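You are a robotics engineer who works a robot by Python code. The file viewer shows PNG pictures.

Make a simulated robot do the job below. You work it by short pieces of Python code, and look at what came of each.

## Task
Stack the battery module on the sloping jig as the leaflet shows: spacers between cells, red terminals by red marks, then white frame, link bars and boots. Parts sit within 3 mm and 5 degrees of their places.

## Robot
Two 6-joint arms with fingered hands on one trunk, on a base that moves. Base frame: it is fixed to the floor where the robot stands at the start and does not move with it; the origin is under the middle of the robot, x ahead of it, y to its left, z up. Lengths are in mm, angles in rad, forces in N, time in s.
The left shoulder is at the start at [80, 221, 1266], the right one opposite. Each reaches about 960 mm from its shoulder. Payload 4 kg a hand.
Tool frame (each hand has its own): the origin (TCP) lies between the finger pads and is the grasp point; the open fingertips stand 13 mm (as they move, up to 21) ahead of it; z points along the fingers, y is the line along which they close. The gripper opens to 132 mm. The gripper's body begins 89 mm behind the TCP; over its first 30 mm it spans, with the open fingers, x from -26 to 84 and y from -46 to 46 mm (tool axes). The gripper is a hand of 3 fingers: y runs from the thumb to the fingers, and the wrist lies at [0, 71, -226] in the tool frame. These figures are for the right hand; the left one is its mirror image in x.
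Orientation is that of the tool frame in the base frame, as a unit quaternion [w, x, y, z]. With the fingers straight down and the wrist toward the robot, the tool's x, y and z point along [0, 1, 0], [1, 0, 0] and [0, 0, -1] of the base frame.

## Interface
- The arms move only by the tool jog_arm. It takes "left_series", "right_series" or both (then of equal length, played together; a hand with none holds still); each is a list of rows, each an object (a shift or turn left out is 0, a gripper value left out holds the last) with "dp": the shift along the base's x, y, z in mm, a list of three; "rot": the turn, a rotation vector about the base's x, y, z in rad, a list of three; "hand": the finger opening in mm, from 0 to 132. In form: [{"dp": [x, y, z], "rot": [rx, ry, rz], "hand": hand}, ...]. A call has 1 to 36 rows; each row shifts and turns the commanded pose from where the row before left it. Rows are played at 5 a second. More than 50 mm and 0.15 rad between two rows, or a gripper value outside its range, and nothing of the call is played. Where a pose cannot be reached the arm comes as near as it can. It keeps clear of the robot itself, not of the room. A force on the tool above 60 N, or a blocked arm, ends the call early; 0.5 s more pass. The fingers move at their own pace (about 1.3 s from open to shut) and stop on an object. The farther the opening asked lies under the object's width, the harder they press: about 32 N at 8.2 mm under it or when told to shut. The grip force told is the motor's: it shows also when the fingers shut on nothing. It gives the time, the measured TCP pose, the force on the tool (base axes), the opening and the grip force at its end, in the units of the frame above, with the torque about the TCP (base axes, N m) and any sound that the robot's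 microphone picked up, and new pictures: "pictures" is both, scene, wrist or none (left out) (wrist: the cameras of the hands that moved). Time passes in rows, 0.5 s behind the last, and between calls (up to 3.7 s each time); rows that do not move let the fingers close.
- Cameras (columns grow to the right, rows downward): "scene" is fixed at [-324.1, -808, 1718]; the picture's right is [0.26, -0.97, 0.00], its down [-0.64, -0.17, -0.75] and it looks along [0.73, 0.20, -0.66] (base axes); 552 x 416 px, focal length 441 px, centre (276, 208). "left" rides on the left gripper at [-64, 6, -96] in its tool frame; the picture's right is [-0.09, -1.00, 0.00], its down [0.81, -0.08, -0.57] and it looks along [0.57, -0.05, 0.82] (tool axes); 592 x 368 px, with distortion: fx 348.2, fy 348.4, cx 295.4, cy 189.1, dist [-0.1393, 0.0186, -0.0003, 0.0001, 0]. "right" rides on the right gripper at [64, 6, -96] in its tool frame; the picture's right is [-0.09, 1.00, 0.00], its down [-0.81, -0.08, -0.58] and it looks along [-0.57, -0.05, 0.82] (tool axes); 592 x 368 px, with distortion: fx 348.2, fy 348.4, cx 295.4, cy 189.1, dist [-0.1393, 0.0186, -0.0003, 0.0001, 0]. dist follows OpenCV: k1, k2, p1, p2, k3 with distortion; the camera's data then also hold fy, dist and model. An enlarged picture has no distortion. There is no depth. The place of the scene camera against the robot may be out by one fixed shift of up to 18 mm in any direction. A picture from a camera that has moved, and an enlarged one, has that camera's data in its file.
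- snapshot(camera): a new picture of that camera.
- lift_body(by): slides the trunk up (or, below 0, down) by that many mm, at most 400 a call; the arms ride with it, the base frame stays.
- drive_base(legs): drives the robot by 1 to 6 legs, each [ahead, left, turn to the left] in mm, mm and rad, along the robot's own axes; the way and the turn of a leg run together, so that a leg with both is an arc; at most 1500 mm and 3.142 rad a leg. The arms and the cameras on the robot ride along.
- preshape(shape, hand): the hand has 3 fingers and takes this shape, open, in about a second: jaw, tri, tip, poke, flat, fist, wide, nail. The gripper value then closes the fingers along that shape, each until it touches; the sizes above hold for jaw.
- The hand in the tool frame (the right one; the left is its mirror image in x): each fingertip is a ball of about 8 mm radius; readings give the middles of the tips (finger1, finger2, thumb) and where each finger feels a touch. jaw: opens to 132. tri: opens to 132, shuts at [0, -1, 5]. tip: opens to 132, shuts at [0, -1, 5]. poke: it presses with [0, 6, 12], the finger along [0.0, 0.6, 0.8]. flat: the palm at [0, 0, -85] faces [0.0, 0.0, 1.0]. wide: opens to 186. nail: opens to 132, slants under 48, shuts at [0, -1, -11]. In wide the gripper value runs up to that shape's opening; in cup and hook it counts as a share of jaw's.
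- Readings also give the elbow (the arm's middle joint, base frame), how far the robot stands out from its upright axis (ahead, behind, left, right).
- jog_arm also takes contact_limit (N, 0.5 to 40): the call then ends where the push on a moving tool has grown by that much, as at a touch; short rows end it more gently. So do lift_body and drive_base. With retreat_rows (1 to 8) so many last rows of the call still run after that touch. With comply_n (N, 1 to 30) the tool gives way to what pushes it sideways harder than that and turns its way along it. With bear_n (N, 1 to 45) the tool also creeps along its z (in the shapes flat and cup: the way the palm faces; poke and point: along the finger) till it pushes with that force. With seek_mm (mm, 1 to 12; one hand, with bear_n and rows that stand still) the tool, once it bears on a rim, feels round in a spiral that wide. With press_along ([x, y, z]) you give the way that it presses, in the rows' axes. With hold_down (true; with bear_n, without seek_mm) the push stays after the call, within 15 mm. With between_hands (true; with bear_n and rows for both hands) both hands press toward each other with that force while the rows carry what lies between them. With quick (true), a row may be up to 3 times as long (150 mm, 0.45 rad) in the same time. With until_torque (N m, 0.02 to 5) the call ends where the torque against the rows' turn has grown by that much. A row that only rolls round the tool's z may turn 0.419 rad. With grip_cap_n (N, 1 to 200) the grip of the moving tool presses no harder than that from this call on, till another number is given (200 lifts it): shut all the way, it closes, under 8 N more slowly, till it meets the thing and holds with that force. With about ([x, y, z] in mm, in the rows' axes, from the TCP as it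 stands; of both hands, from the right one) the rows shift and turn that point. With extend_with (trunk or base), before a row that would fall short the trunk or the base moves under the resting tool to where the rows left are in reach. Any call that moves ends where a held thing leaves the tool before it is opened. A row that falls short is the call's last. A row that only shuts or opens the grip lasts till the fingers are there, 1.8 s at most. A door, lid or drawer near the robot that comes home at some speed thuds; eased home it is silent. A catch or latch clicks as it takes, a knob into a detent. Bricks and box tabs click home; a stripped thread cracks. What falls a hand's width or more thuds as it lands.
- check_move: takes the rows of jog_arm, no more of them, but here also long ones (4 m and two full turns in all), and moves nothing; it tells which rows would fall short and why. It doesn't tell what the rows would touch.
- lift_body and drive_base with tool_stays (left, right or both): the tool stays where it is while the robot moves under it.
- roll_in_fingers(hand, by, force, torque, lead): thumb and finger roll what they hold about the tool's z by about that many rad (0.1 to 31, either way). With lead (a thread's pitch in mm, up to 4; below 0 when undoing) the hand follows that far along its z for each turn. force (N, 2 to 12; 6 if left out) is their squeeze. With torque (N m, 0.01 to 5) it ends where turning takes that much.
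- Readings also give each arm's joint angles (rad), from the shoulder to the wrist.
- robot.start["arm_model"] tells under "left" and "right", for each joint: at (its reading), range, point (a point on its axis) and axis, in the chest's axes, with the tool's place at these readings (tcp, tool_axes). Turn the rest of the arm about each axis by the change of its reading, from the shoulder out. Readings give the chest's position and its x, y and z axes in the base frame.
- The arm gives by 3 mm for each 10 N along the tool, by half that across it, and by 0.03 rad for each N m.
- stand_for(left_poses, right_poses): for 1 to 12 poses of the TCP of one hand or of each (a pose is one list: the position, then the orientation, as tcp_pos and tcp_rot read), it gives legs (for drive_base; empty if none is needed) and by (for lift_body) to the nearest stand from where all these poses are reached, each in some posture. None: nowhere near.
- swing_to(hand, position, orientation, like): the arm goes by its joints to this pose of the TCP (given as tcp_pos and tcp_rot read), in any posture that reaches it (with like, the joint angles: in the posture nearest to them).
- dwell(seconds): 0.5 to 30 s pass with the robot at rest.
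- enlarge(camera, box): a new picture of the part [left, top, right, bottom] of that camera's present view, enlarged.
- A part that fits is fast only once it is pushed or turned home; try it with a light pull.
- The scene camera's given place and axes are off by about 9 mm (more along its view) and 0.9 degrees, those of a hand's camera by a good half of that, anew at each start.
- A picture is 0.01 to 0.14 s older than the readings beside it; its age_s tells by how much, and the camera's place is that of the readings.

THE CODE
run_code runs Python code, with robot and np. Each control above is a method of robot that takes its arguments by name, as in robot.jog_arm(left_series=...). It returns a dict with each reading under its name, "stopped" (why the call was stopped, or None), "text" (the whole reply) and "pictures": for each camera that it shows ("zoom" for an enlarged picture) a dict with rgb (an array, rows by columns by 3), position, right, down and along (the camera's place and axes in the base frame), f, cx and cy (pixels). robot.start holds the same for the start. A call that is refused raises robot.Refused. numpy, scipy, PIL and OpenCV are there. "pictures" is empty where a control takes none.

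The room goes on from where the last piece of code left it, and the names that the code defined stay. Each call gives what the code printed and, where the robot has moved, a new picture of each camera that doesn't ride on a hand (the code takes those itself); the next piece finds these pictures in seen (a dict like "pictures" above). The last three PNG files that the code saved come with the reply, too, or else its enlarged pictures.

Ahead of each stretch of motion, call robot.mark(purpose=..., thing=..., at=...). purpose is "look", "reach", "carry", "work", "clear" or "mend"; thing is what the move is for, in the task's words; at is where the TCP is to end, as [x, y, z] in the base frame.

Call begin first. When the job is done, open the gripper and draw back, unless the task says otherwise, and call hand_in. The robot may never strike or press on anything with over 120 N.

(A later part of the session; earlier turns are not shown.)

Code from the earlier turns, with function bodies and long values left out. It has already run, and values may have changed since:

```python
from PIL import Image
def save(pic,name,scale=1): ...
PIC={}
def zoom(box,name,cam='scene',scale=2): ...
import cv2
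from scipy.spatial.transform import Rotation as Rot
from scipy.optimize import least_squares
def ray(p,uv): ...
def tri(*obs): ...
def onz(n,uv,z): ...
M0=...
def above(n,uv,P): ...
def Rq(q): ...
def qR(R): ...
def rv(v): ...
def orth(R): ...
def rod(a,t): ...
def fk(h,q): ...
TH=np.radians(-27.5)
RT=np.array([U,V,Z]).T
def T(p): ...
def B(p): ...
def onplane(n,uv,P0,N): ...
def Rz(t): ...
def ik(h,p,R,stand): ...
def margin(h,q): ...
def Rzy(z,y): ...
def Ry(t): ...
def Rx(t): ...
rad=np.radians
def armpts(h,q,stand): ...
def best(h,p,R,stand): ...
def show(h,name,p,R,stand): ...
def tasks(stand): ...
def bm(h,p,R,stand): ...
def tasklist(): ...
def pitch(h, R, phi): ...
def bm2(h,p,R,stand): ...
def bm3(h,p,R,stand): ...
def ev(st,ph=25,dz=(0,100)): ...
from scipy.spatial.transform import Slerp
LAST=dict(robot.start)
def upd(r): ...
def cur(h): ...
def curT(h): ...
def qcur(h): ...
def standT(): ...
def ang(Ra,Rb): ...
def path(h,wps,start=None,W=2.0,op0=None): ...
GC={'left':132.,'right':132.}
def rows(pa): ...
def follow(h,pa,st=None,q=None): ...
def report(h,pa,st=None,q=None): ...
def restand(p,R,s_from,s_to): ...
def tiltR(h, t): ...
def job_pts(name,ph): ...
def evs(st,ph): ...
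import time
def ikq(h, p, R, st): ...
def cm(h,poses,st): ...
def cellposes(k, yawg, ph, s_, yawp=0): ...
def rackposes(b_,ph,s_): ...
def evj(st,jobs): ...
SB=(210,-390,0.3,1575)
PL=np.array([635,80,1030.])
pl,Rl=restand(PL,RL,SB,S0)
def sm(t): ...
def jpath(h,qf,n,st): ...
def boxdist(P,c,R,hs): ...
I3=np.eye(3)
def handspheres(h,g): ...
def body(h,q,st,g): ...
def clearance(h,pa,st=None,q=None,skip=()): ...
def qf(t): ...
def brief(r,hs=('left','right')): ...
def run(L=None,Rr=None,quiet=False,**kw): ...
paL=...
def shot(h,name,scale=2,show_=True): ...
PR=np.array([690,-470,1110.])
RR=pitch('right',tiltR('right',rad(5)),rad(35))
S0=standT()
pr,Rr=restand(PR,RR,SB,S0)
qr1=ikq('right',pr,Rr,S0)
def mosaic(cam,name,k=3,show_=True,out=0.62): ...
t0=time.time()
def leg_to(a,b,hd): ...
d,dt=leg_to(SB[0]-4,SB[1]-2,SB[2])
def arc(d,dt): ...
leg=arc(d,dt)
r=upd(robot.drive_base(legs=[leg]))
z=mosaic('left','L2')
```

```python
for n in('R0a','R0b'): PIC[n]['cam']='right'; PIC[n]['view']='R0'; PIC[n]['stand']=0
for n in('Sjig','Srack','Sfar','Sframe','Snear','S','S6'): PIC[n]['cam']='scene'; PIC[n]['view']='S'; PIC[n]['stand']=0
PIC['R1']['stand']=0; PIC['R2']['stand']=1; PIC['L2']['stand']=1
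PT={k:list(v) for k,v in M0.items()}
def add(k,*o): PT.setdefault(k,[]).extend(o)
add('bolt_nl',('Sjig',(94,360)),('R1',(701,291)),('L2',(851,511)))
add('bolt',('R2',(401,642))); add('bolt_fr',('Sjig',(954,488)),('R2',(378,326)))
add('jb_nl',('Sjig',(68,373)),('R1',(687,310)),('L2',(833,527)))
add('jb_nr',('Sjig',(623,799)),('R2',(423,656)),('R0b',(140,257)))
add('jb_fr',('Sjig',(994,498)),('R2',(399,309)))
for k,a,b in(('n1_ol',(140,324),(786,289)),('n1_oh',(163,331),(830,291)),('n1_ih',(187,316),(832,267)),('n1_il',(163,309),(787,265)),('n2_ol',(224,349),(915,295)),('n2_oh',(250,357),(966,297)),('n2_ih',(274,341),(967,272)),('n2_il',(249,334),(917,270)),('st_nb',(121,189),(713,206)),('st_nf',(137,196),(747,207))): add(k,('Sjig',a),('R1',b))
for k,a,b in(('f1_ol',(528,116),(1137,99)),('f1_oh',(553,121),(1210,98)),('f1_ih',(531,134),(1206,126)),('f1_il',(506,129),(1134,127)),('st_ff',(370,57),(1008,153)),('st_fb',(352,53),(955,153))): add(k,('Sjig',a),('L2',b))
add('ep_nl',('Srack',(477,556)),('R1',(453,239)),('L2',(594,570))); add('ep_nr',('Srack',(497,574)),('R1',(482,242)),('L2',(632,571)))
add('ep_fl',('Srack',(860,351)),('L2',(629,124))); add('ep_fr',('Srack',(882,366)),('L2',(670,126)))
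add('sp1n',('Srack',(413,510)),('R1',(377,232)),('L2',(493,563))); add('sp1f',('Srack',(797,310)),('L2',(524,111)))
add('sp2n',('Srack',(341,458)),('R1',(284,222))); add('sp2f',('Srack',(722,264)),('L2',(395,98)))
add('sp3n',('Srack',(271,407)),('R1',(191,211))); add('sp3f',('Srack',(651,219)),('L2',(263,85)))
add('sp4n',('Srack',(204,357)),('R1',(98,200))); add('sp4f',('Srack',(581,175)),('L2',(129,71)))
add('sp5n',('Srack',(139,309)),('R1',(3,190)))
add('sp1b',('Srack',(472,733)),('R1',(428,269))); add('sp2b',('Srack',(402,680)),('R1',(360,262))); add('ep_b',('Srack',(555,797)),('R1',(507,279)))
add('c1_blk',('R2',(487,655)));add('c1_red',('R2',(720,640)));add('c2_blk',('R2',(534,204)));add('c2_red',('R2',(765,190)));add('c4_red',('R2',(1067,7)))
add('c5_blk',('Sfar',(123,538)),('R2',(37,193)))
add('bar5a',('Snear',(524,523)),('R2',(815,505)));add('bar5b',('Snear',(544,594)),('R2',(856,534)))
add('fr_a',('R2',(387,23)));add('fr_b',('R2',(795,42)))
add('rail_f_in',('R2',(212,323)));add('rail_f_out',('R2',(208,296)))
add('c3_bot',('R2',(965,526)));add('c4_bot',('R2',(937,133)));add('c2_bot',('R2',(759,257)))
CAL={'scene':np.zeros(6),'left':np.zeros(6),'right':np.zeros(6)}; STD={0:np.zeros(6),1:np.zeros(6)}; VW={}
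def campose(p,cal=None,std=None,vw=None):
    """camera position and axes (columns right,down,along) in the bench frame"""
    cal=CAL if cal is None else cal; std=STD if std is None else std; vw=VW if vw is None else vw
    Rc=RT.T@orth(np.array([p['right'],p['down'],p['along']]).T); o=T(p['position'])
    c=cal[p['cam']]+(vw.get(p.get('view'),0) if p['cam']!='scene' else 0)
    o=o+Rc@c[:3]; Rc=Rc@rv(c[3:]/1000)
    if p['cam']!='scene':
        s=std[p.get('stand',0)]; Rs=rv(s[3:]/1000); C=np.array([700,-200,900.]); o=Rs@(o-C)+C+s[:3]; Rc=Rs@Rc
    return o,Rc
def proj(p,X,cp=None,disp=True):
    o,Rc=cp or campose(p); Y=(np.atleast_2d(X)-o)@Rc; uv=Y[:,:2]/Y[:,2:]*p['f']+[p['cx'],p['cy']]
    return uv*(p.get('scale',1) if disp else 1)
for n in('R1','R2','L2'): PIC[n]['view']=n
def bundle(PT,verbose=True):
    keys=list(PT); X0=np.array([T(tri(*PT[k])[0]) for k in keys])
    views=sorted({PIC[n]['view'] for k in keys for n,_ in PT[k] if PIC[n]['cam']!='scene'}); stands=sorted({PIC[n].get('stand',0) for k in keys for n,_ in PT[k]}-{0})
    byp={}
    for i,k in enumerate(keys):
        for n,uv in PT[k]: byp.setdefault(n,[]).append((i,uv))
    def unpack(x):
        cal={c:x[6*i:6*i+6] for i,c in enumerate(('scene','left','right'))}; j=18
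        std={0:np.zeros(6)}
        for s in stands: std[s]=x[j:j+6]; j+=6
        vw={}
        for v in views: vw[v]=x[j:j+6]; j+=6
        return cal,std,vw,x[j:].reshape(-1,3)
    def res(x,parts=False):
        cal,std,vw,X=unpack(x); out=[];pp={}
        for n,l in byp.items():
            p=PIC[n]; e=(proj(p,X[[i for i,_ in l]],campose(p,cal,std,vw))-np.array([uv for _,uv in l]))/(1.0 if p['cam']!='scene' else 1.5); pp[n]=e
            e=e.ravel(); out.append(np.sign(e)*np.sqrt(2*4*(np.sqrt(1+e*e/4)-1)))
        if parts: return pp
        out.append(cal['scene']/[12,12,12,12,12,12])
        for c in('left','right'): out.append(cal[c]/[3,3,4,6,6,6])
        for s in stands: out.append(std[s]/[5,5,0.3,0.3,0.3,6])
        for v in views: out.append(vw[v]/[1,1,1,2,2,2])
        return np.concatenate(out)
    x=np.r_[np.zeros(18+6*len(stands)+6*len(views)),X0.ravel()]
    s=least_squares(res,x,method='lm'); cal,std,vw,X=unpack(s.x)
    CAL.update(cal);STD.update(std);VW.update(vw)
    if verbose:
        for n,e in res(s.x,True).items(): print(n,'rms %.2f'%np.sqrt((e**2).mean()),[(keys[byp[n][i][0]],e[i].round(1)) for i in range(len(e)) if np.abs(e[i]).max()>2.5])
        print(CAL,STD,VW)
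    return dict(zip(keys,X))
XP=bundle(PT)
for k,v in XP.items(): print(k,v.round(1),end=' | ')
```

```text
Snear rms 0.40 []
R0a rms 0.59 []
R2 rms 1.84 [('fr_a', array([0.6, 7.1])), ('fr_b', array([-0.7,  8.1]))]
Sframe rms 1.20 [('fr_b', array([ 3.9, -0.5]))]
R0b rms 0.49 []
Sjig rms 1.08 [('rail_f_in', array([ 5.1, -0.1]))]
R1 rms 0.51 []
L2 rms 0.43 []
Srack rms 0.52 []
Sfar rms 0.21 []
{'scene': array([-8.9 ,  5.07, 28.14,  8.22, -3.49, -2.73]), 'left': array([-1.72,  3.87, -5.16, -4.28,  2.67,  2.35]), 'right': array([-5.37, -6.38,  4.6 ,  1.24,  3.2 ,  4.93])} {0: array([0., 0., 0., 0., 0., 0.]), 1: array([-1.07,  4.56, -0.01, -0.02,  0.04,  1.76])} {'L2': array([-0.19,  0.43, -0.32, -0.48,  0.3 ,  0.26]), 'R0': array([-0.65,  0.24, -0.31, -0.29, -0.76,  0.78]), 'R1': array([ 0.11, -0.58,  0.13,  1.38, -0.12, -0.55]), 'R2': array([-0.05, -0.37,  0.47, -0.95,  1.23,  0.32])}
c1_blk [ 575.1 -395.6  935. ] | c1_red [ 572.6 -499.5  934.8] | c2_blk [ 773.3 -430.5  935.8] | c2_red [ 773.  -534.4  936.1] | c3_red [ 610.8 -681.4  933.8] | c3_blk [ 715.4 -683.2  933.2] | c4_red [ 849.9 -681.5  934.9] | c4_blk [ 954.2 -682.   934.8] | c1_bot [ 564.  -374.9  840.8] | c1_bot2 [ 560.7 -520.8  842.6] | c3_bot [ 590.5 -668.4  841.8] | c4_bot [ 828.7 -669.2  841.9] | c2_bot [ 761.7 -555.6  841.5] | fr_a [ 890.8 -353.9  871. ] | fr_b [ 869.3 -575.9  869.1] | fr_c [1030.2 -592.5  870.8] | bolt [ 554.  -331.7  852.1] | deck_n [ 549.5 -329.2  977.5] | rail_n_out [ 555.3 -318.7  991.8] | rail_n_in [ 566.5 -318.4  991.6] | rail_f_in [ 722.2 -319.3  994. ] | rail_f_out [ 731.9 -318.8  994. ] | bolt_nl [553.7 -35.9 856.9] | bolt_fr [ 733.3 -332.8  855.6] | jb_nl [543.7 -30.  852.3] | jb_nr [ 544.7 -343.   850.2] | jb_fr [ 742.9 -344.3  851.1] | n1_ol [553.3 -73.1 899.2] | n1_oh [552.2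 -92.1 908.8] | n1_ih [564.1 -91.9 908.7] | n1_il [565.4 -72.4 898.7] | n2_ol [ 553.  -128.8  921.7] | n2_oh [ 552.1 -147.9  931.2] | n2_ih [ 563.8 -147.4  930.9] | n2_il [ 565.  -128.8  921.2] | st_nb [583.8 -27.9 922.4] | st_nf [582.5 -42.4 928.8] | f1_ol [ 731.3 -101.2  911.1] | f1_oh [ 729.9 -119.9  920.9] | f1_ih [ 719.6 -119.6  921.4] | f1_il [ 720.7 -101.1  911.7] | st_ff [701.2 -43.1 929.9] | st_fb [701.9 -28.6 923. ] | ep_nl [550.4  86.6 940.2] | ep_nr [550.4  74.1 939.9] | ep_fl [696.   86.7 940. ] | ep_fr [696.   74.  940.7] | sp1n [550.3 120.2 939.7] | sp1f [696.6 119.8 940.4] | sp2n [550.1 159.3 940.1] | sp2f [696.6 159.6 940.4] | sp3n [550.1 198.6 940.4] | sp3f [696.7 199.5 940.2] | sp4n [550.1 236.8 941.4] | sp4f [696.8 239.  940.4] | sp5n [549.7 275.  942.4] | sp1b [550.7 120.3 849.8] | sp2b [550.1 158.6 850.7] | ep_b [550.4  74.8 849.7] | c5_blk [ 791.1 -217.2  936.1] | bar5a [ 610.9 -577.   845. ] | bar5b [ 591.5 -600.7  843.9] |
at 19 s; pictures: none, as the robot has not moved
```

```python
from PIL import ImageDraw
PIC['L2']['tips']=np.array(LAST['left_fingertips']); PIC['R2']['tips']=np.array(LAST['right_fingertips'])
def toolpose(p,std=None):
    std=STD if std is None else std
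    t,R=p['tcp']; t=T(t);R=RT.T@R; s=std[p.get('stand',0)]; Rs=rv(s[3:]/1000); C=np.array([700,-200,900.]); return Rs@(t-C)+C+s[:3],Rs@R
def sphere_outline(o,c,r,n=60):
    d=c-o; D=np.linalg.norm(d); d=d/D; e1=np.cross(d,[0.3,0.5,0.8]); e1/=np.linalg.norm(e1); e2=np.cross(d,e1); t=np.linspace(0,2*np.pi,n,endpoint=False)
    return c-d*r*r/D+(np.outer(np.cos(t),e1)+np.outer(np.sin(t),e2))*r*np.sqrt(1-r*r/D/D)
def tipview(name,out):
    p=PIC[name]; im=Image.fromarray(p['rgb']); dr=ImageDraw.Draw(im); t,R=toolpose(p)
    for cp,col in((campose(p,vw={}),(0,255,0)),(campose(p,cal={p['cam']:np.zeros(6)},vw={}),(255,0,0))):
        for tip in p['tips']:
            for u,v in proj(p,sphere_outline(cp[0],t+R@tip,8),cp,False): dr.ellipse([u-1.5,v-1.5,u+1.5,v+1.5],fill=col)
    return im
for n in('L2','R2'):
    p=PIC[n]; t,R=toolpose(p); o,Rc=campose(p,cal={p['cam']:np.zeros(6)},vw={}); print(n,(o-t)@R,(R.T@Rc).T,p['tips'])
tipview('L2','').crop((600,250,1550,750)).save('a.png'); im=tipview('R2',''); b=Image.new('RGB',(900,500)); b.paste(im.crop((200,450,600,950)),(0,0)); b.paste(im.crop((1490,320,1989,820)),(400,0)); b.save('b.png')
```

```text
L2 [-63.     5.87 -94.22] [[-0.09 -1.    0.  ]
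 [ 0.81 -0.08 -0.57]
 [ 0.57 -0.05  0.82]] [[-11.   27.9   5.5]
 [ 12.   27.8   5.8]
 [  0.6 -28.6   4.5]]
R2 [ 64.06   5.87 -98.04] [[-0.09  1.    0.  ]
 [-0.81 -0.07 -0.58]
 [-0.57 -0.05  0.82]] [[ 12.6  74.2   4.9]
 [-11.3  74.    3.9]
 [ -0.3 -75.2   4.2]]
at 19 s; pictures: a.png, b.png
```

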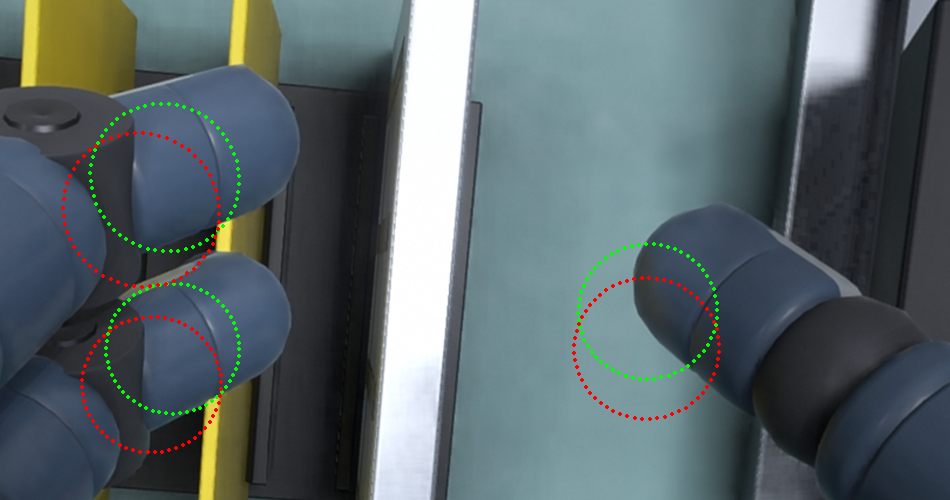

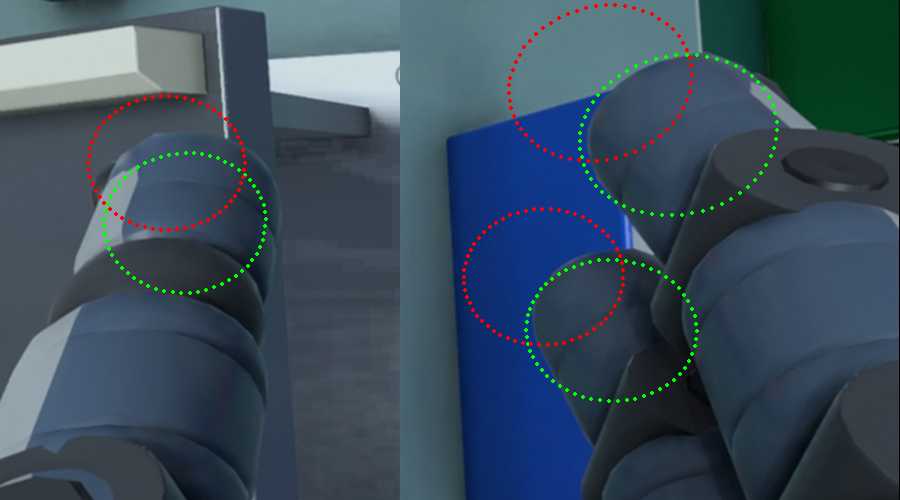

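```python
TIPO=[]
def addtip(n,i,off,pts): TIPO.append((n,i,np.array(pts,float)+off))
addtip('L2',0,(600,250),[(243,65),(275,82),(294,110),(299,140),(288,175),(266,203)])
addtip('L2',1,(600,250),[(238,252),(268,265),(286,290),(290,315),(280,345),(258,370)])
addtip('L2',2,(600,250),[(720,204),(680,212),(650,235),(635,270),(638,305),(655,335)])
addtip('R2',2,(200,450),[(165,132),(205,137),(245,150),(270,180),(280,215),(125,152)])
addtip('R2',0,(1090,320),[(690,53),(650,65),(615,85),(592,120),(590,155),(603,185),(735,60)])
addtip('R2',1,(1090,320),[(600,252),(565,265),(540,295),(533,325),(540,350)])
PT['fr_a'][-1]=('R2',(387,36)); PT['fr_b'][-1]=('R2',(795,57)); PT['rail_f_in'].pop()
CAMT={'left':np.array([-64,6,-96.]),'right':np.array([64,6,-96.])}
def tipres(cal,rr):
    out=[]
    for n,i,pts in TIPO:
        p=PIC[n]; h=p['cam']; t,R=toolpose(p); o,Rc=campose(p,cal={h:np.zeros(6)},vw={})
        Rc=R.T@Rc; o=CAMT[h]+Rc@cal[h][:3]; Rc=Rc@rv(cal[h][3:]/1000)
        d=np.c_[(pts-[p['cx'],p['cy']])/p['f'],np.ones(len(pts))]@Rc.T; d/=np.linalg.norm(d,axis=1)[:,None]
        out.append(np.linalg.norm(np.cross(d,p['tips'][i]-o),axis=1)-rr)
    return out
def bundle(PT,verbose=True):
    keys=list(PT); X0=np.array([T(tri(*PT[k])[0]) for k in keys])
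    views=sorted({PIC[n]['view'] for k in keys for n,_ in PT[k] if PIC[n]['cam']!='scene'}); stands=sorted({PIC[n].get('stand',0) for k in keys for n,_ in PT[k]}-{0})
    byp={}
    for i,k in enumerate(keys):
        for n,uv in PT[k]: byp.setdefault(n,[]).append((i,uv))
    def unpack(x):
        cal={c:x[6*i:6*i+6] for i,c in enumerate(('scene','left','right'))}; j=19
        std={0:np.zeros(6)}
        for s in stands: std[s]=x[j:j+6]; j+=6
        vw={}
        for v in views: vw[v]=x[j:j+6]; j+=6
        return cal,std,vw,x[j:].reshape(-1,3)
    def res(x,parts=False):
        cal,std,vw,X=unpack(x); out=[];pp={}
        for n,l in byp.items():
            p=PIC[n]; e=(proj(p,X[[i for i,_ in l]],campose(p,cal,std,vw))-np.array([uv for _,uv in l]))/(0.8 if p['cam']!='scene' else 1.0); pp[n]=e
            e=e.ravel(); out.append(np.sign(e)*np.sqrt(2*4*(np.sqrt(1+e*e/4)-1)))
        if parts: return pp
        out.append(cal['scene']/[12,12,15,12,12,12])
        for c in('left','right'): out.append(cal[c]/[4,4,5,6,6,6])
        for s in stands: out.append(std[s]/[5,5,0.3,0.3,0.3,6])
        for v in views: out.append(vw[v]/[1,1,1,2,2,2])
        out.append(np.concatenate(tipres(cal,8+x[18]))/0.9); out.append([x[18]/0.5])
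        return np.concatenate(out)
    x=np.r_[np.zeros(19+6*len(stands)+6*len(views)),X0.ravel()]
    s=least_squares(res,x,method='lm'); cal,std,vw,X=unpack(s.x)
    CAL.update(cal);STD.update(std);VW.update(vw)
    if verbose:
        for n,e in res(s.x,True).items(): print(n,'rms %.2f'%np.sqrt((e**2).mean()),[(keys[byp[n][i][0]],e[i].round(1)) for i in range(len(e)) if np.abs(e[i]).max()>2.5])
        print(CAL,STD,VW,s.x[18]); print([e.round(1) for e in tipres(cal,8+s.x[18])])
    return dict(zip(keys,X))
XP=bundle(PT)
for k,v in XP.items(): print(k,v.round(1),end=' | ')
```

```text
Snear rms 0.46 []
R0a rms 0.73 []
R2 rms 0.63 []
Sframe rms 0.80 [('c4_blk', array([-0.7,  2.6]))]
R0b rms 0.53 []
Sjig rms 1.16 [('rail_n_in', array([-1.5,  2.9])), ('rail_f_in', array([ 0.9, -2.8])), ('rail_f_out', array([-0.4,  2.6])), ('f1_ol', array([-2.6,  2.5]))]
R1 rms 0.74 []
L2 rms 0.65 []
Srack rms 0.68 []
Sfar rms 0.08 []
{'scene': array([  0.14,   2.52,  24.58,   5.29, -12.42,  -3.52]), 'left': array([-8.03,  8.19, -4.35, -3.43,  2.7 , -3.58]), 'right': array([-5.86, -4.17,  3.11,  0.29, -0.19, -1.89])} {0: array([0., 0., 0., 0., 0., 0.]), 1: array([-0.03,  1.37,  0.06, -0.01,  0.02,  0.4 ])} {'L2': array([-0.17,  0.45, -0.93, -0.34,  0.5 , -0.42]), 'R0': array([-0.44,  0.1 ,  0.13, -0.07, -1.3 ,  0.9 ]), 'R1': array([-0.19, -0.32,  0.53,  0.56, -0.51, -0.78]), 'R2': array([ 0.09, -0.38,  0.3 , -0.16,  1.38,  1.17])} 0.12173460973980818
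[array([ 0.2,  0.2,  0.1, -0.1, -0.3,  0. ]), array([-0.5, -0.3, -0.3, -0.3, -0.4,  0. ]), array([ 0.8, -0. , -0.5, -0.7, -0.5,  0.4]), array([1. , 0.1, 0.4, 0.3, 0.8, 1.1]), array([-0.6, -0.8, -0.4, -0.1,  0.2,  0.5, -0.7]), array([ 0.3,  0.4,  0.1,  0.1, -0. ])]
c1_blk [ 573.2 -397.6  936.4] | c1_red [ 571.3 -501.7  936.4] | c2_blk [ 771.9 -431.5  936.4] | c2_red [ 771.9 -535.6  937. ] | c3_red [ 610.3 -683.6  935.7] | c3_blk [ 714.7 -684.7  934.7] | c4_red [ 849.1 -682.2  936. ] | c4_blk [ 953.  -681.9  935.5] | c1_bot [ 561.3 -376.8  842.6] | c1_bot2 [ 558.9 -523.   844.5] | c3_bot [ 589.8 -670.5  843.1] | c4_bot [ 827.6 -669.9  843. ] | c2_bot [ 760.3 -556.9  842.5] | fr_a [ 885.9 -353.8  872.4] | fr_b [ 864.  -575.4  871.7] | fr_c [1027.3 -592.   871.3] | bolt [ 551.5 -333.6  853.8] | deck_n [ 547.8 -331.   979. ] | rail_n_out [ 553.7 -320.4  993.1] | rail_n_in [ 565.  -320.1  992.9] | rail_f_in [ 718.2 -318.8  996.6] | rail_f_out [ 730.  -319.6  994.7] | bolt_nl [550.8 -34.  855.5] | bolt_fr [ 731.3 -333.2  855.6] | jb_nl [540.8 -28.  851. ] | jb_nr [ 542.2 -345.1  851.8] | jb_fr [ 741.1 -344.7  851. ] | n1_ol [551.1 -71.5 898. ] | n1_oh [550.  -90.6 907.7] | n1_ih [561.8 -90.3 907.5] | n1_il [563.1 -70.7 897.5] | n2_ol [ 551.2 -127.5  920.5] | n2_oh [ 550.3 -146.7  930.1] | n2_ih [ 562.  -146.2  929.8] | n2_il [ 563.2 -127.4  920. ] | st_nb [581.4 -25.9 921.4] | st_nf [580.1 -40.5 927.7] | f1_ol [729.8 -99.  909.5] | f1_oh [ 728.4 -117.9  919.4] | f1_ih [ 718.  -117.6  919.9] | f1_il [719.1 -98.9 910.2] | st_ff [699.1 -40.7 928.5] | st_fb [699.8 -26.  921.6] | ep_nl [547.1  89.  939.5] | ep_nr [547.   76.4 939.2] | ep_fl [693.2  89.9 938.8] | ep_fr [693.2  77.1 939.5] | sp1n [546.7 122.7 939.2] | sp1f [693.6 123.2 939.2] | sp2n [546.3 162.3 939.5] | sp2f [693.3 163.2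 939.2] | sp3n [546.1 201.9 939.8] | sp3f [693.2 203.3 939.1] | sp4n [545.8 240.5 940.8] | sp4f [693.1 243.1 939.3] | sp5n [545.2 279.2 941.7] | sp1b [546.8 123.3 848.5] | sp2b [546.  161.9 849.4] | ep_b [546.8  77.5 848.4] | c5_blk [ 789.6 -216.   935.4] | bar5a [ 609.9 -578.8  846.1] | bar5b [ 590.6 -602.6  845. ] |
at 19 s; pictures: none, as the robot has not moved
```

```python
from scipy.ndimage import map_coordinates, gaussian_filter
# primitive: name -> (centre, R, half, kind)  kind: 'box','top' (top face edges only),'disc','occ' (hides only),'mark'
def samples(half,kind,step):
    L=[];D=[]
    if kind=='occ': return np.zeros((0,3)),np.zeros((0,3))
    if kind=='disc':
        t=np.linspace(0,2*np.pi,20,endpoint=False); return np.c_[np.cos(t),np.sin(t),np.ones(20)],np.c_[-np.sin(t),np.cos(t),0*t]
    for ax in range(3):
        if kind=='top' and ax==2: continue
        if kind=='mark' and ax!=0: continue
        if half[ax]<1.2: continue
        n=int(np.clip(2*half[ax]/step,3,24)); ts=np.linspace(-1,1,n+2)[1:-1]; o=[k for k in range(3) if k!=ax]
        for s1 in(-1,1):
            for s2 in(-1,1):
                l=np.zeros((n,3)); l[:,ax]=ts; l[:,o[0]]=s1; l[:,o[1]]=s2
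                if kind in('top','mark') and l[0,2]<0: continue
                L.append(l); D.append(np.tile(np.eye(3)[ax],(n,1)))
    return np.vstack(L),np.vstack(D)
def visible(o,X,prims,eps=0.45):
    vis=np.ones(len(X),bool)
    for c,R,hs,kind in prims.values():
        if kind in('disc','mark') or hs.min()<=eps: continue
        oo=(o-c)@R; dd=(X-o)@R; dd[np.abs(dd)<1e-9]=1e-9
        t1=(-(hs-eps)-oo)/dd; t2=((hs-eps)-oo)/dd
        tn=np.minimum(t1,t2).max(1); tf=np.maximum(t1,t2).min(1)
        vis&=~((tn<tf)&(tn<1)&(tf>0))
    return vis
def fingerspheres(p):
    if p.get('tcp') is None or 'tips' not in p: return None
    t,R=toolpose(p); C=[];r=[]
    for tip in p['tips']:
        sy=np.sign(tip[1]); y=abs(tip[1]); k1=np.array([tip[0],sy*(y*0.72+22),-17+max(0,y-28)*-0.1]); k2=np.array([tip[0],sy*(y*0.25+42),-52.]); k3=np.array([tip[0],sy*38,-100.])
        for a,b,r0,r1 in((tip,k1,9,11),(k1,k2,11,14),(k2,k3,14,15)):
            for f in np.linspace(0,1,6): C.append(a*(1-f)+b*f); r.append(r0*(1-f)+r1*f)
    return np.array(C)@R.T+t,np.array(r)
def smooth(p):
    if '_sm' not in p: p['_sm']=[gaussian_filter(np.sqrt(p['rgb'][...,k].astype(np.float32)+8)*16,1.1) for k in range(3)]; p['_ok']=cv2.erode((p['rgb'].max(2)>0).astype(np.uint8),np.ones((15,15),np.uint8))
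    return p['_sm']
def match(p,prims,cp,rng,use=None,step=5,thr=1.6):
    o,Rc=cp; out=[]; sm_=smooth(p); H_,W_=sm_[0].shape; fs=fingerspheres(p)
    for k,(c,R,hs,kind) in prims.items():
        if use is not None and not use(k): continue
        L,D=samples(hs,kind,step)
        if not len(L): continue
        X=c+(L*hs)@R.T; ok=((X-o)@Rc[:,2]>30)
        uv=proj(p,X,cp,False); ok&=(uv[:,0]>12)&(uv[:,0]<W_-12)&(uv[:,1]>12)&(uv[:,1]<H_-12)
        if not ok.any(): continue
        L,D,X,uv=L[ok],D[ok],X[ok],uv[ok]; ok=visible(o,X,prims)&(p['_ok'][uv[:,1].astype(int),uv[:,0].astype(int)]>0)
        if fs is not None:
            d=X-o; dl=np.linalg.norm(d,axis=1); d=d/dl[:,None]; tc=np.clip(d@(fs[0]-o).T,0,dl[:,None]); dist=np.linalg.norm(o+d[:,None,:]*tc[...,None]-fs[0][None],axis=2); ok&=(dist>fs[1]).all(1)
        if not ok.any(): continue
        L,D,X,uv=L[ok],D[ok],X[ok],uv[ok]
        tg=proj(p,X+D@R.T,cp,False)-uv; tg/=np.linalg.norm(tg,axis=1)[:,None]+1e-9; nn=np.c_[-tg[:,1],tg[:,0]]
        ds=np.arange(-rng-1,rng+1.01,0.5); prof=0
        prof=np.zeros((3,len(uv),len(ds)))
        for tt in(-3,0,3):
            P=uv[:,None,:]+ds[None,:,None]*nn[:,None,:]+tt*tg[:,None,:]-0.5
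            prof+=np.array([map_coordinates(s,[P[...,1],P[...,0]],order=1,mode='nearest') for s in sm_])/3
        g=np.sqrt(((prof[:,:,2:]-prof[:,:,:-2])**2).mean(0)); dd=ds[1:-1]
        pk=(g[:,1:-1]>=g[:,:-2])&(g[:,1:-1]>g[:,2:]); sc=np.where(pk&(g[:,1:-1]>thr),np.sqrt(g[:,1:-1])*np.exp(-(dd[1:-1]/rng)**2*0.7),0)
        j=sc.argmax(1)+1; i=np.arange(len(uv)); good=sc.max(1)>0
        den=g[i,j-1]-2*g[i,j]+g[i,j+1]; off=dd[j]+0.25*(g[i,j-1]-g[i,j+1])/np.where(np.abs(den)>1e-9,den,-1)
        if good.any(): out.append((k,L[good],(uv+off[:,None]*nn)[good],nn[good]))
    return out
def resid(p,prims,cp,ms):
    if not ms: return np.zeros(0)
    X=np.vstack([prims[k][0]+(L*prims[k][2])@prims[k][1].T for k,L,_,_ in ms])
    return ((proj(p,X,cp,False)-np.vstack([m[2] for m in ms]))*np.vstack([m[3] for m in ms])).sum(1)
def draw(p,prims,cp,name,crop=None,scale=None,use=None,ms=None):
    im=Image.fromarray(p['rgb']); scale=scale or p['scale']; crop=crop or (0,0,im.width,im.height)
    im=im.crop(crop); im=im.resize((int(im.width*scale),int(im.height*scale)),Image.LANCZOS); dr=ImageDraw.Draw(im)
    for k,(c,R,hs,kind) in prims.items():
        if use is not None and not use(k): continue
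        L,D=samples(hs,kind,3)
        if not len(L): continue
        X=c+(L*hs)@R.T; X=X[((X-cp[0])@cp[1][:,2]>30)]
        if not len(X): continue
        X=X[visible(cp[0],X,prims)]
        if not len(X): continue
        for u,v in (proj(p,X,cp,False)-crop[:2])*scale: dr.ellipse([u-1.4,v-1.4,u+0.4,v+0.4],fill=(255,0,255) if kind!='box' else (0,255,0))
    im.save(name+'.png')
A_=lambda *x:np.array(x,float)
def jigframe(P):
    R=Rz(rad(P['j_yaw']))@Rx(-rad(P['j_slope']))@Rz(np.pi)   # x toward the robot, y uphill, z normal
    return A_(P['j_a'],P['j_b'],P['j_z']),R
def jigprims(P):
    o,R=jigframe(P); f=lambda x,y,z:o+R@A_(x,y,z); d={}
    d['deck']=(f(0,(P['d_s0']+P['d_s1'])/2,-P['d_t']/2),R,A_(P['d_w'],(P['d_s1']-P['d_s0'])/2,P['d_t']/2),'box')
    d['stop']=(f(0,-P['st_t']/2,P['st_h']/2),R,A_(P['st_w'],P['st_t']/2,P['st_h']/2),'box')
    for nm,sg in(('n',1),('f',-1)):
        x=sg*(P['r_in']+P['r_w']/2)
        d['rail'+nm]=(f(x,(P['r_s0']+P['r_s1'])/2,P['r_h']/2),R,A_(P['r_w']/2,(P['r_s1']-P['r_s0'])/2,P['r_h']/2),'box')
        for i in range(3): d['mark%s%d'%(nm,i)]=(f(x,P['m_s0']+P['pitch']*(2*i+(sg<0)),P['r_h']/2+0.15),R,A_(P['r_w']/2,P['m_l']/2,P['r_h']/2+0.15),'mark')
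    Rb=Rz(rad(P['j_yaw'])); d['jbase']=(A_(P['j_a'],P['j_b'],0)+Rb@A_(0,P['jb_b'],P['zt']+P['jb_t']/2),Rb,A_(P['jb_w'],P['jb_l'],P['jb_t']/2),'box')
    for sg in(1,-1): d['leg%d'%sg]=(A_(P['j_a']+sg*75,P['j_b']-170,P['zt']+25),Rb,A_(8,100,25),'occ')
    return d
def cellprims(nm,c,R,P):
    """c: middle of the bottom, R: x toward the red terminal, z up"""
    f=lambda x,y,z:c+R@A_(x,y,z); d={nm:(f(0,0,P['c_h']/2),R,A_(P['c_l'],P['c_t'],P['c_h'])/2,'box')}
    for t,sg in(('r',1),('k',-1)):
        d[nm+'_t'+t]=(f(sg*P['t_x'],0,P['c_h']+P['t_h']/2),R,A_(P['t_l'],P['t_w'],P['t_h'])/2,'top')
        d[nm+'_w'+t]=(f(sg*P['w_x'],0,P['c_h']+P['w_h']),R,A_(P['w_r'],P['w_r'],0),'disc')
        d[nm+'_s'+t]=(f(sg*P['w_x'],0,P['c_h']+9),R,A_(3.5,3.5,8),'occ')
    return d
def frameprims(c,R,P):
    """c: middle of the bottom; y along the handle"""
    f=lambda x,y,z:c+R@A_(x,y,z); d={}
    d['fr_o']=(f(0,0,P['f_h']/2),R,A_(P['f_w'],P['f_l'],P['f_h'])/2,'hollow')
    del d['fr_o']
    for sg in(1,-1):
        d['fr_s%d'%sg]=(f(sg*(P['f_w']-P['f_t'])/2,0,P['f_h']/2),R,A_(P['f_t'],P['f_l'],P['f_h'])/2,'box')
        d['fr_e%d'%sg]=(f(0,sg*(P['f_l']-P['f_te'])/2,P['f_h']/2),R,A_(P['f_w']-2*P['f_t'],P['f_te'],P['f_h'])/2,'box')
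    d['fr_h']=(f(0,0,P['f_h']+P['h_h']/2),R,A_(P['h_w'],P['h_l'],P['h_h'])/2,'box')
    return d
def rackprims(P,names):
    d={}
    for k in names:
        t=P['e_t'] if k[0]=='e' else P['s_t']; l=P['e_l'] if k[0]=='e' else P['s_l']; h=P['e_h'] if k[0]=='e' else P['s_h']
        R=Rz(rad(P[k+'_yaw']))@Rx(rad(P[k+'_tilt'])); d[k]=(A_(P[k+'_a'],P[k+'_b'],P['zt']+P['rk_z'])+R@A_(0,0,h/2),R,A_(l,t,h)/2,'box')
    d['rackbase']=(A_(620,203,P['zt']+14),I3,A_(58,132,14),'occ')
    return d
RK=['e1','s1','s2','s3','s4','s5','e2']; ONT=['c1','c2','c3','c4','c5','c6']
def world(P):
    d=jigprims(P); d.update(rackprims(P,RK))
    for k in ONT: d.update(cellprims(k,A_(P[k+'_a'],P[k+'_b'],P['zt']),Rz(rad(P[k+'_yaw'])),P))
    d.update(frameprims(A_(P['f_a'],P['f_b'],P['zt']),Rz(rad(P['f_yaw'])),P))
    return d
def oncorr(n,uv,z):
    p=PIC[n]; o,Rc=campose(p); s=p.get('scale',1); d=Rc@A_((uv[0]/s-p['cx'])/p['f'],(uv[1]/s-p['cy'])/p['f'],1); return o+d*(z-o[2])/d[2]
PP=dict(zt=843.,j_a=640.5,j_b=-63.,j_z=875.,j_yaw=0.2,j_slope=22.,d_s0=-16.,d_s1=289.,d_w=94.,d_t=12.,st_t=16.,st_h=57.,st_w=59.5,r_in=77.3,r_w=12.,r_h=18.,r_s0=3.,r_s1=284.,m_s0=26.5,pitch=30.3,m_l=21.,jb_b=-123.5,jb_t=8.,jb_w=100.,jb_l=158.5,
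 c_l=146.5,c_t=27.5,c_h=90.5,t_x=53.,t_l=38.,t_w=24.,t_h=2.,w_x=52.2,w_r=7.,w_h=2.6,e_t=12.5,e_l=146.3,e_h=91.,s_t=2.8,s_l=146.8,s_h=91.,rk_z=5.5,
 f_a=946.,f_b=-473.,f_yaw=-5.7,f_w=164.,f_l=223.,f_h=28.,f_t=8.,f_te=18.,h_w=16.,h_l=215.,h_h=18.)
for k,b_ in zip(RK,(83,123,162.8,202.7,242.5,282.5,322.5)): PP.update({k+'_a':620.,k+'_b':b_,k+'_yaw':0.3,k+'_tilt':0.})
XP['c5_red']=oncorr('Sfar',(311,402),936); XP['c6_red']=oncorr('Sfar',(564,406),936); XP['c6_blk']=oncorr('Sfar',(764,303),936)
for k in ONT:
    c=(XP[k+'_red']+XP[k+'_blk'])/2; d=XP[k+'_red']-XP[k+'_blk']; PP.update({k+'_a':c[0],k+'_b':c[1],k+'_yaw':np.degrees(np.arctan2(d[1],d[0]))})
W_=world(PP)
draw(PIC['S6'],W_,campose(PIC['S6']),'a',(900,950,2750,2000),0.75)
draw(PIC['R2'],W_,campose(PIC['R2']),'b'); draw(PIC['L2'],W_,campose(PIC['L2']),'c')
```

```text
at 19 s; pictures: a.png, b.png, c.png
```

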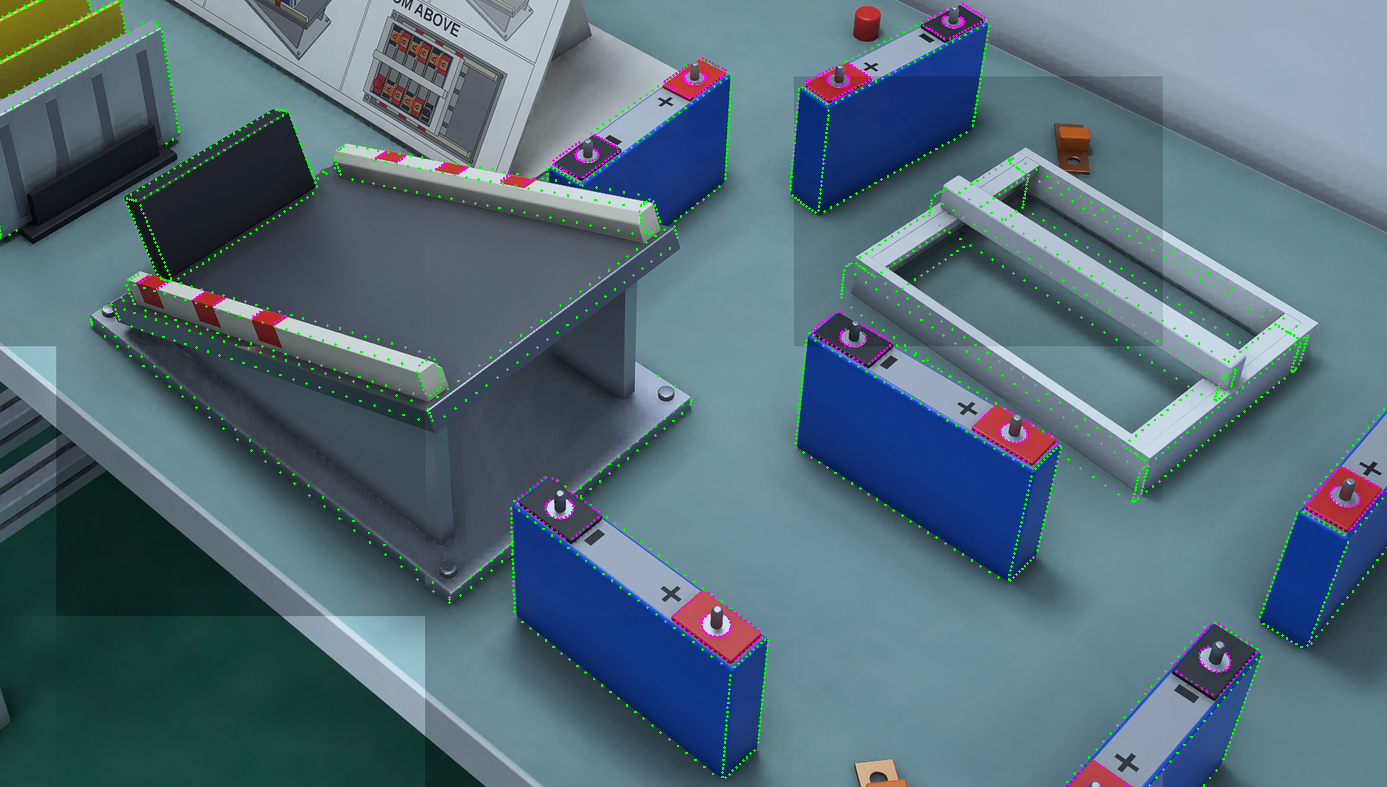

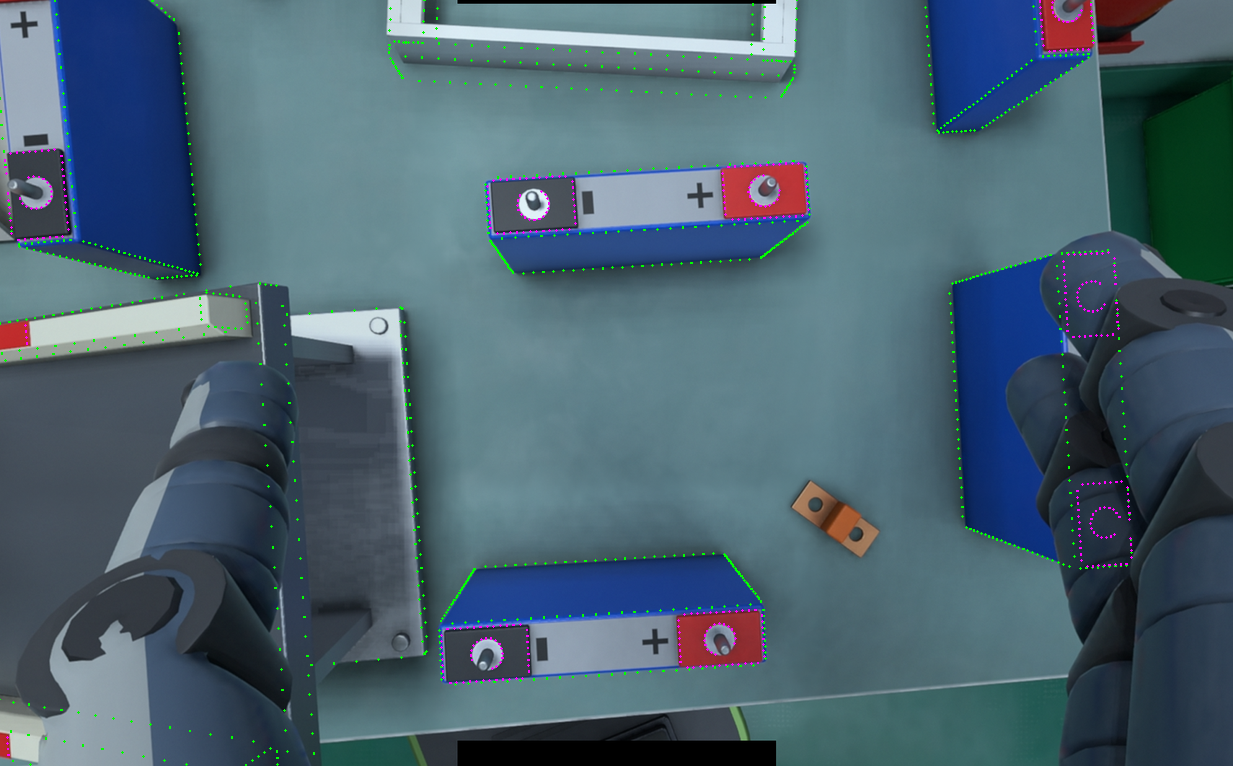

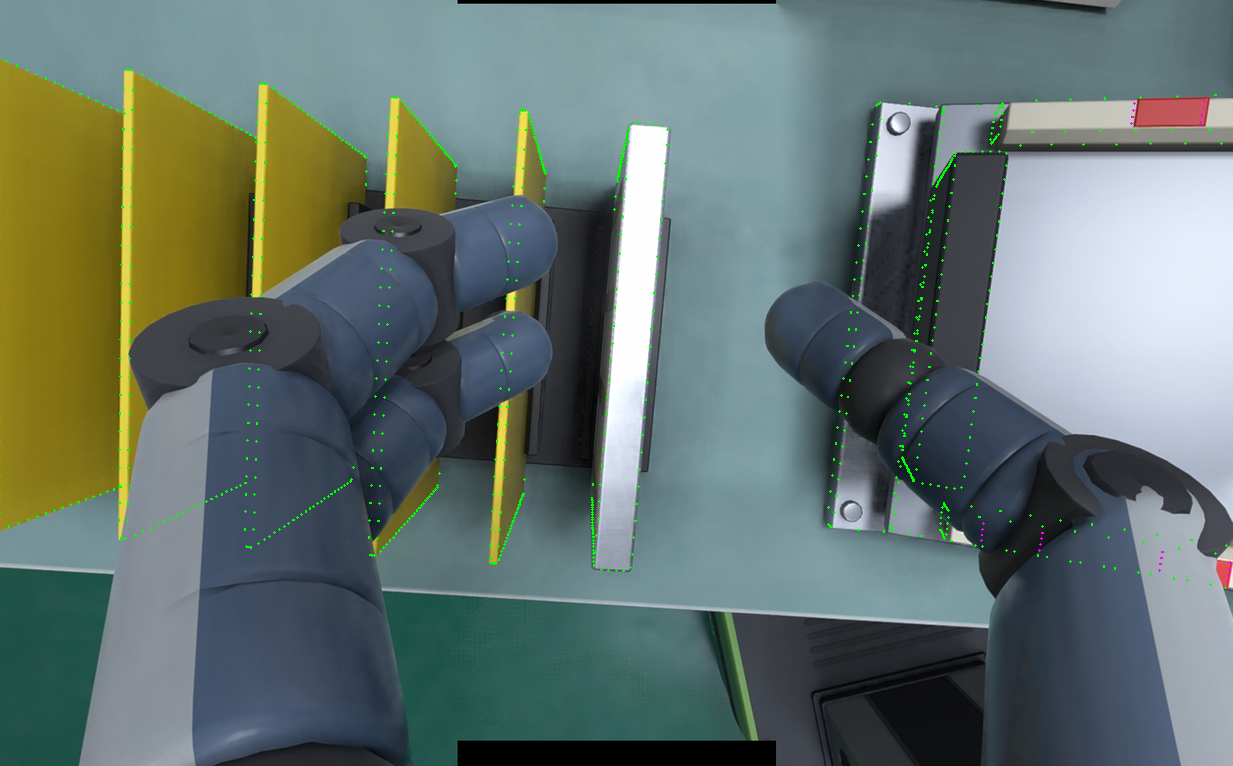

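```python
def jigprims(P):
    o,R=jigframe(P); f=lambda x,y,z:o+R@A_(x,y,z); d={}
    d['deck']=(f(0,(P['d_s0']+P['d_s1'])/2,-P['d_t']/2),R,A_(P['d_w'],(P['d_s1']-P['d_s0'])/2,P['d_t']/2),'box')
    d['stop']=(f(0,-P['st_t']/2,P['st_h']/2),R,A_(P['st_w'],P['st_t']/2,P['st_h']/2),'box')
    sc,sl=(P['r_s0']+P['r_s1'])/2,(P['r_s1']-P['r_s0'])/2
    for nm,sg in(('n',1),('f',-1)):
        x=sg*(P['r_in']+P['r_out'])/2; w=(P['r_out']-P['r_in'])/2
        d['rail'+nm]=(f(x,sc,P['r_h']/2),R,A_(w,sl,P['r_h']/2),'top')
        d['railb'+nm]=(f(sg*(P['r_inb']+P['r_out'])/2,sc,0),R,A_((P['r_out']-P['r_inb'])/2,sl,0),'top')
        for i in range(3): d['mark%s%d'%(nm,i)]=(f(x,P['m_s0']+P['pitch']*(2*i+(sg<0)),P['r_h']/2+0.15),R,A_(w,P['m_l']/2,P['r_h']/2+0.15),'mark')
    Rb=Rz(rad(P['j_yaw'])); d['jbase']=(A_(P['j_a'],P['j_b'],0)+Rb@A_(0,P['jb_b'],P['zt']+P['jb_t']/2),Rb,A_(P['jb_w'],P['jb_l'],P['jb_t']/2),'box')
    for sg in(1,-1): d['leg%d'%sg]=(A_(P['j_a']+sg*75,P['j_b']-170,P['zt']+25),Rb,A_(8,100,25),'occ')
    return d
PP.update(r_in=77.3,r_out=89.,r_inb=75.,r_h=17.,r_s0=5.,r_s1=284.,f_a=956.6,j_z=876.); PP.pop('r_w')
PIC['R1']['tips']=PIC['R2']['tips']
PIC['R0a']['tcp']=None
def jointfit(views,free,rngs=(7,4,3),calfree=True,sig={},worldf=None,verbose=True,use=None,P=None,vsig=(1,2.)):
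    P=PP if P is None else P
    wf=worldf or (lambda P,n:world(P))
    P0=dict(P); hv=sorted({PIC[n]['view'] for n in views if PIC[n]['cam']!='scene'}); stands=sorted({PIC[n].get('stand',0) for n in views}-{0}) if calfree else []
    cams=sorted({PIC[n]['cam'] for n in views}) if calfree else []
    def unpack(x):
        Q=dict(P); Q.update(zip(free,x[:len(free)])); j=len(free); cal=dict(CAL);std=dict(STD);vw=dict(VW)
        for c in cams: cal[c]=x[j:j+6]; j+=6
        for s in stands: std[s]=x[j:j+6]; j+=6
        for v in hv: vw[v]=x[j:j+6]; j+=6
        return Q,cal,std,vw
    x=np.concatenate([[P[k] for k in free]]+[CAL[c] for c in cams]+[STD[s] for s in stands]+[VW.get(v,np.zeros(6)) for v in hv])
    x0=np.array([P0[k] for k in free]); sg=np.array([sig.get(k,4.) for k in free])
    for rng in rngs:
        Q,cal,std,vw=unpack(x)
        MS={n:match(PIC[n],wf(Q,n),campose(PIC[n],cal,std,vw),rng*min(1,PIC[n]['f']/1000)**0.5,use) for n in views}
        def res(x,parts=False):
            Q,cal,std,vw=unpack(x); out=[]; W0=None if worldf else world(Q)
            for n in views:
                e=resid(PIC[n],W0 or wf(Q,n),campose(PIC[n],cal,std,vw),MS[n])
                if parts: out.append(e); continue
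                c=max(1.0,rng/4); out.append(np.sign(e)*c*np.sqrt(np.log1p((e/c)**2))/1.6)
            if parts: return out
            out.append((x[:len(free)]-x0)/sg)
            for c in cams: out.append(cal[c]/([12,12,15,12,12,12] if c=='scene' else [5,5,5,6,6,6]))
            for s in stands: out.append(std[s]/[3,3,0.3,0.3,0.3,3])
            for v in hv: out.append(vw[v]/np.repeat(vsig,3))
            if calfree: out.append(np.concatenate(tipres(cal,8.1))/0.9)
            return np.concatenate(out)
        x=least_squares(res,x,method='lm',max_nfev=8*(len(x)+1)).x
    Q,cal,std,vw=unpack(x); P.update(Q); CAL.update(cal); STD.update(std); VW.update(vw)
    if verbose:
        for n,e in zip(views,res(x,True)): print(n,len(e),'med %.2f'%np.median(np.abs(e)) if len(e) else '',VW.get(PIC[n]['view'],''))
        print({k:round(float(P[k]),2) for k in free})
        if calfree: print(CAL,STD)
    return MS
t0=time.time()
MS=jointfit(['S6','R0a','R0b','R1','R2','L2'],list(PP),rngs=(9,5,3),sig={k:0.5 for k in PP if k.endswith('tilt')})
print(time.time()-t0)
W_=world(PP)
draw(PIC['S6'],W_,campose(PIC['S6']),'a',(900,950,2750,2000),0.75)
draw(PIC['R1'],W_,campose(PIC['R1']),'b',(400,0,1900,620),0.9); draw(PIC['L2'],W_,campose(PIC['L2']),'c',(700,100,1989,1000),1)
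```

```text
S6 2831 med 0.32 
R0a 1199 med 0.32 [-0.53  0.19  0.43 -0.32  0.14  1.04]
R0b 431 med 0.39 [-0.53  0.19  0.43 -0.32  0.14  1.04]
R1 687 med 0.44 [ 0.04 -0.41 -0.01  0.04 -1.36  0.11]
R2 894 med 0.41 [ 0.17 -0.05  0.7   0.54  0.75  0.6 ]
L2 432 med 0.32 [-0.3   0.1  -0.93 -0.39  0.31 -0.67]
{'zt': 843.19, 'j_a': 640.74, 'j_b': -60.75, 'j_z': 877.02, 'j_yaw': 0.18, 'j_slope': 20.96, 'd_s0': -16.07, 'd_s1': 289.09, 'd_w': 94.51, 'd_t': 14.18, 'st_t': 16.99, 'st_h': 54.82, 'st_w': 59.16, 'r_in': 78.31, 'r_h': 17.45, 'r_s0': 5.4, 'r_s1': 284.99, 'm_s0': 27.8, 'pitch': 30.14, 'm_l': 21.83, 'jb_b': -125.34, 'jb_t': 8.62, 'jb_w': 99.55, 'jb_l': 159.14, 'c_l': 146.4, 'c_t': 25.78, 'c_h': 89.9, 't_x': 51.89, 't_l': 38.41, 't_w': 23.66, 't_h': 1.86, 'w_x': 51.91, 'w_r': 6.85, 'w_h': 3.18, 'e_t': 12.93, 'e_l': 146.81, 'e_h': 89.47, 's_t': 2.82, 's_l': 147.04, 's_h': 90.07, 'rk_z': 6.02, 'f_a': 956.09, 'f_b': -473.13, 'f_yaw': -5.9, 'f_w': 164.72, 'f_l': 222.73, 'f_h': 30.31, 'f_t': 7.37, 'f_te': 18.16, 'h_w': 15.81, 'h_l': 215.14, 'h_h': 18.68, 'e1_a': 620.51, 'e1_b': 83.83, 'e1_yaw': 0.13, 'e1_tilt': 0.17, 's1_a': 620.19, 's1_b': 123.42, 's1_yaw': 0.18, 's1_tilt': 0.11, 's2_a': 620.05, 's2_b': 163.39, 's2_yaw': 0.2, 's2_tilt': 0.14, 's3_a': 619.93, 's3_b': 203.27, 's3_yaw': 0.22, 's3_tilt': 0.11, 's4_a': 619.86, 's4_b': 243.31, 's4_yaw': 0.23, 's4_tilt': 0.16, 's5_a': 619.65, 's5_b': 283.13, 's5_yaw': 0.16, 's5_tilt': 0.08, 'e2_a': 619.92, 'e2_b': 323.33, 'e2_yaw': 0.62, 'e2_tilt': 0.2, 'c1_a': 572.5, 'c1_b': -449.51, 'c1_yaw': -90.95, 'c2_a': 771.96, 'c2_b': -483.68, 'c2_yaw': -89.88, 'c3_a': 662.36, 'c3_b': -683.98, 'c3_yaw': 179.16, 'c4_a': 900.13, 'c4_b': -682.28, 'c4_yaw': -180.01, 'c5_a': 841.1, 'c5_b': -215.14, 'c5_yaw': 1.73, 'c6_a': 1004.96, 'c6_b': -290.72, 'c6_yaw':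 171.31, 'r_out': 88.56, 'r_inb': 74.39}
{'scene': array([  0.04,   1.63,  25.26,   4.75, -12.32,  -3.07]), 'left': array([-7.99,  8.04, -4.41, -4.56,  2.29, -5.21]), 'right': array([-5.74, -4.14,  3.14,  0.46, -0.84, -0.67])} {0: array([0., 0., 0., 0., 0., 0.]), 1: array([0.06, 1.2 , 0.02, 0.01, 0.  , 0.22])}
55.92608380317688
at 19 s; pictures: a.png, b.png, c.png
```

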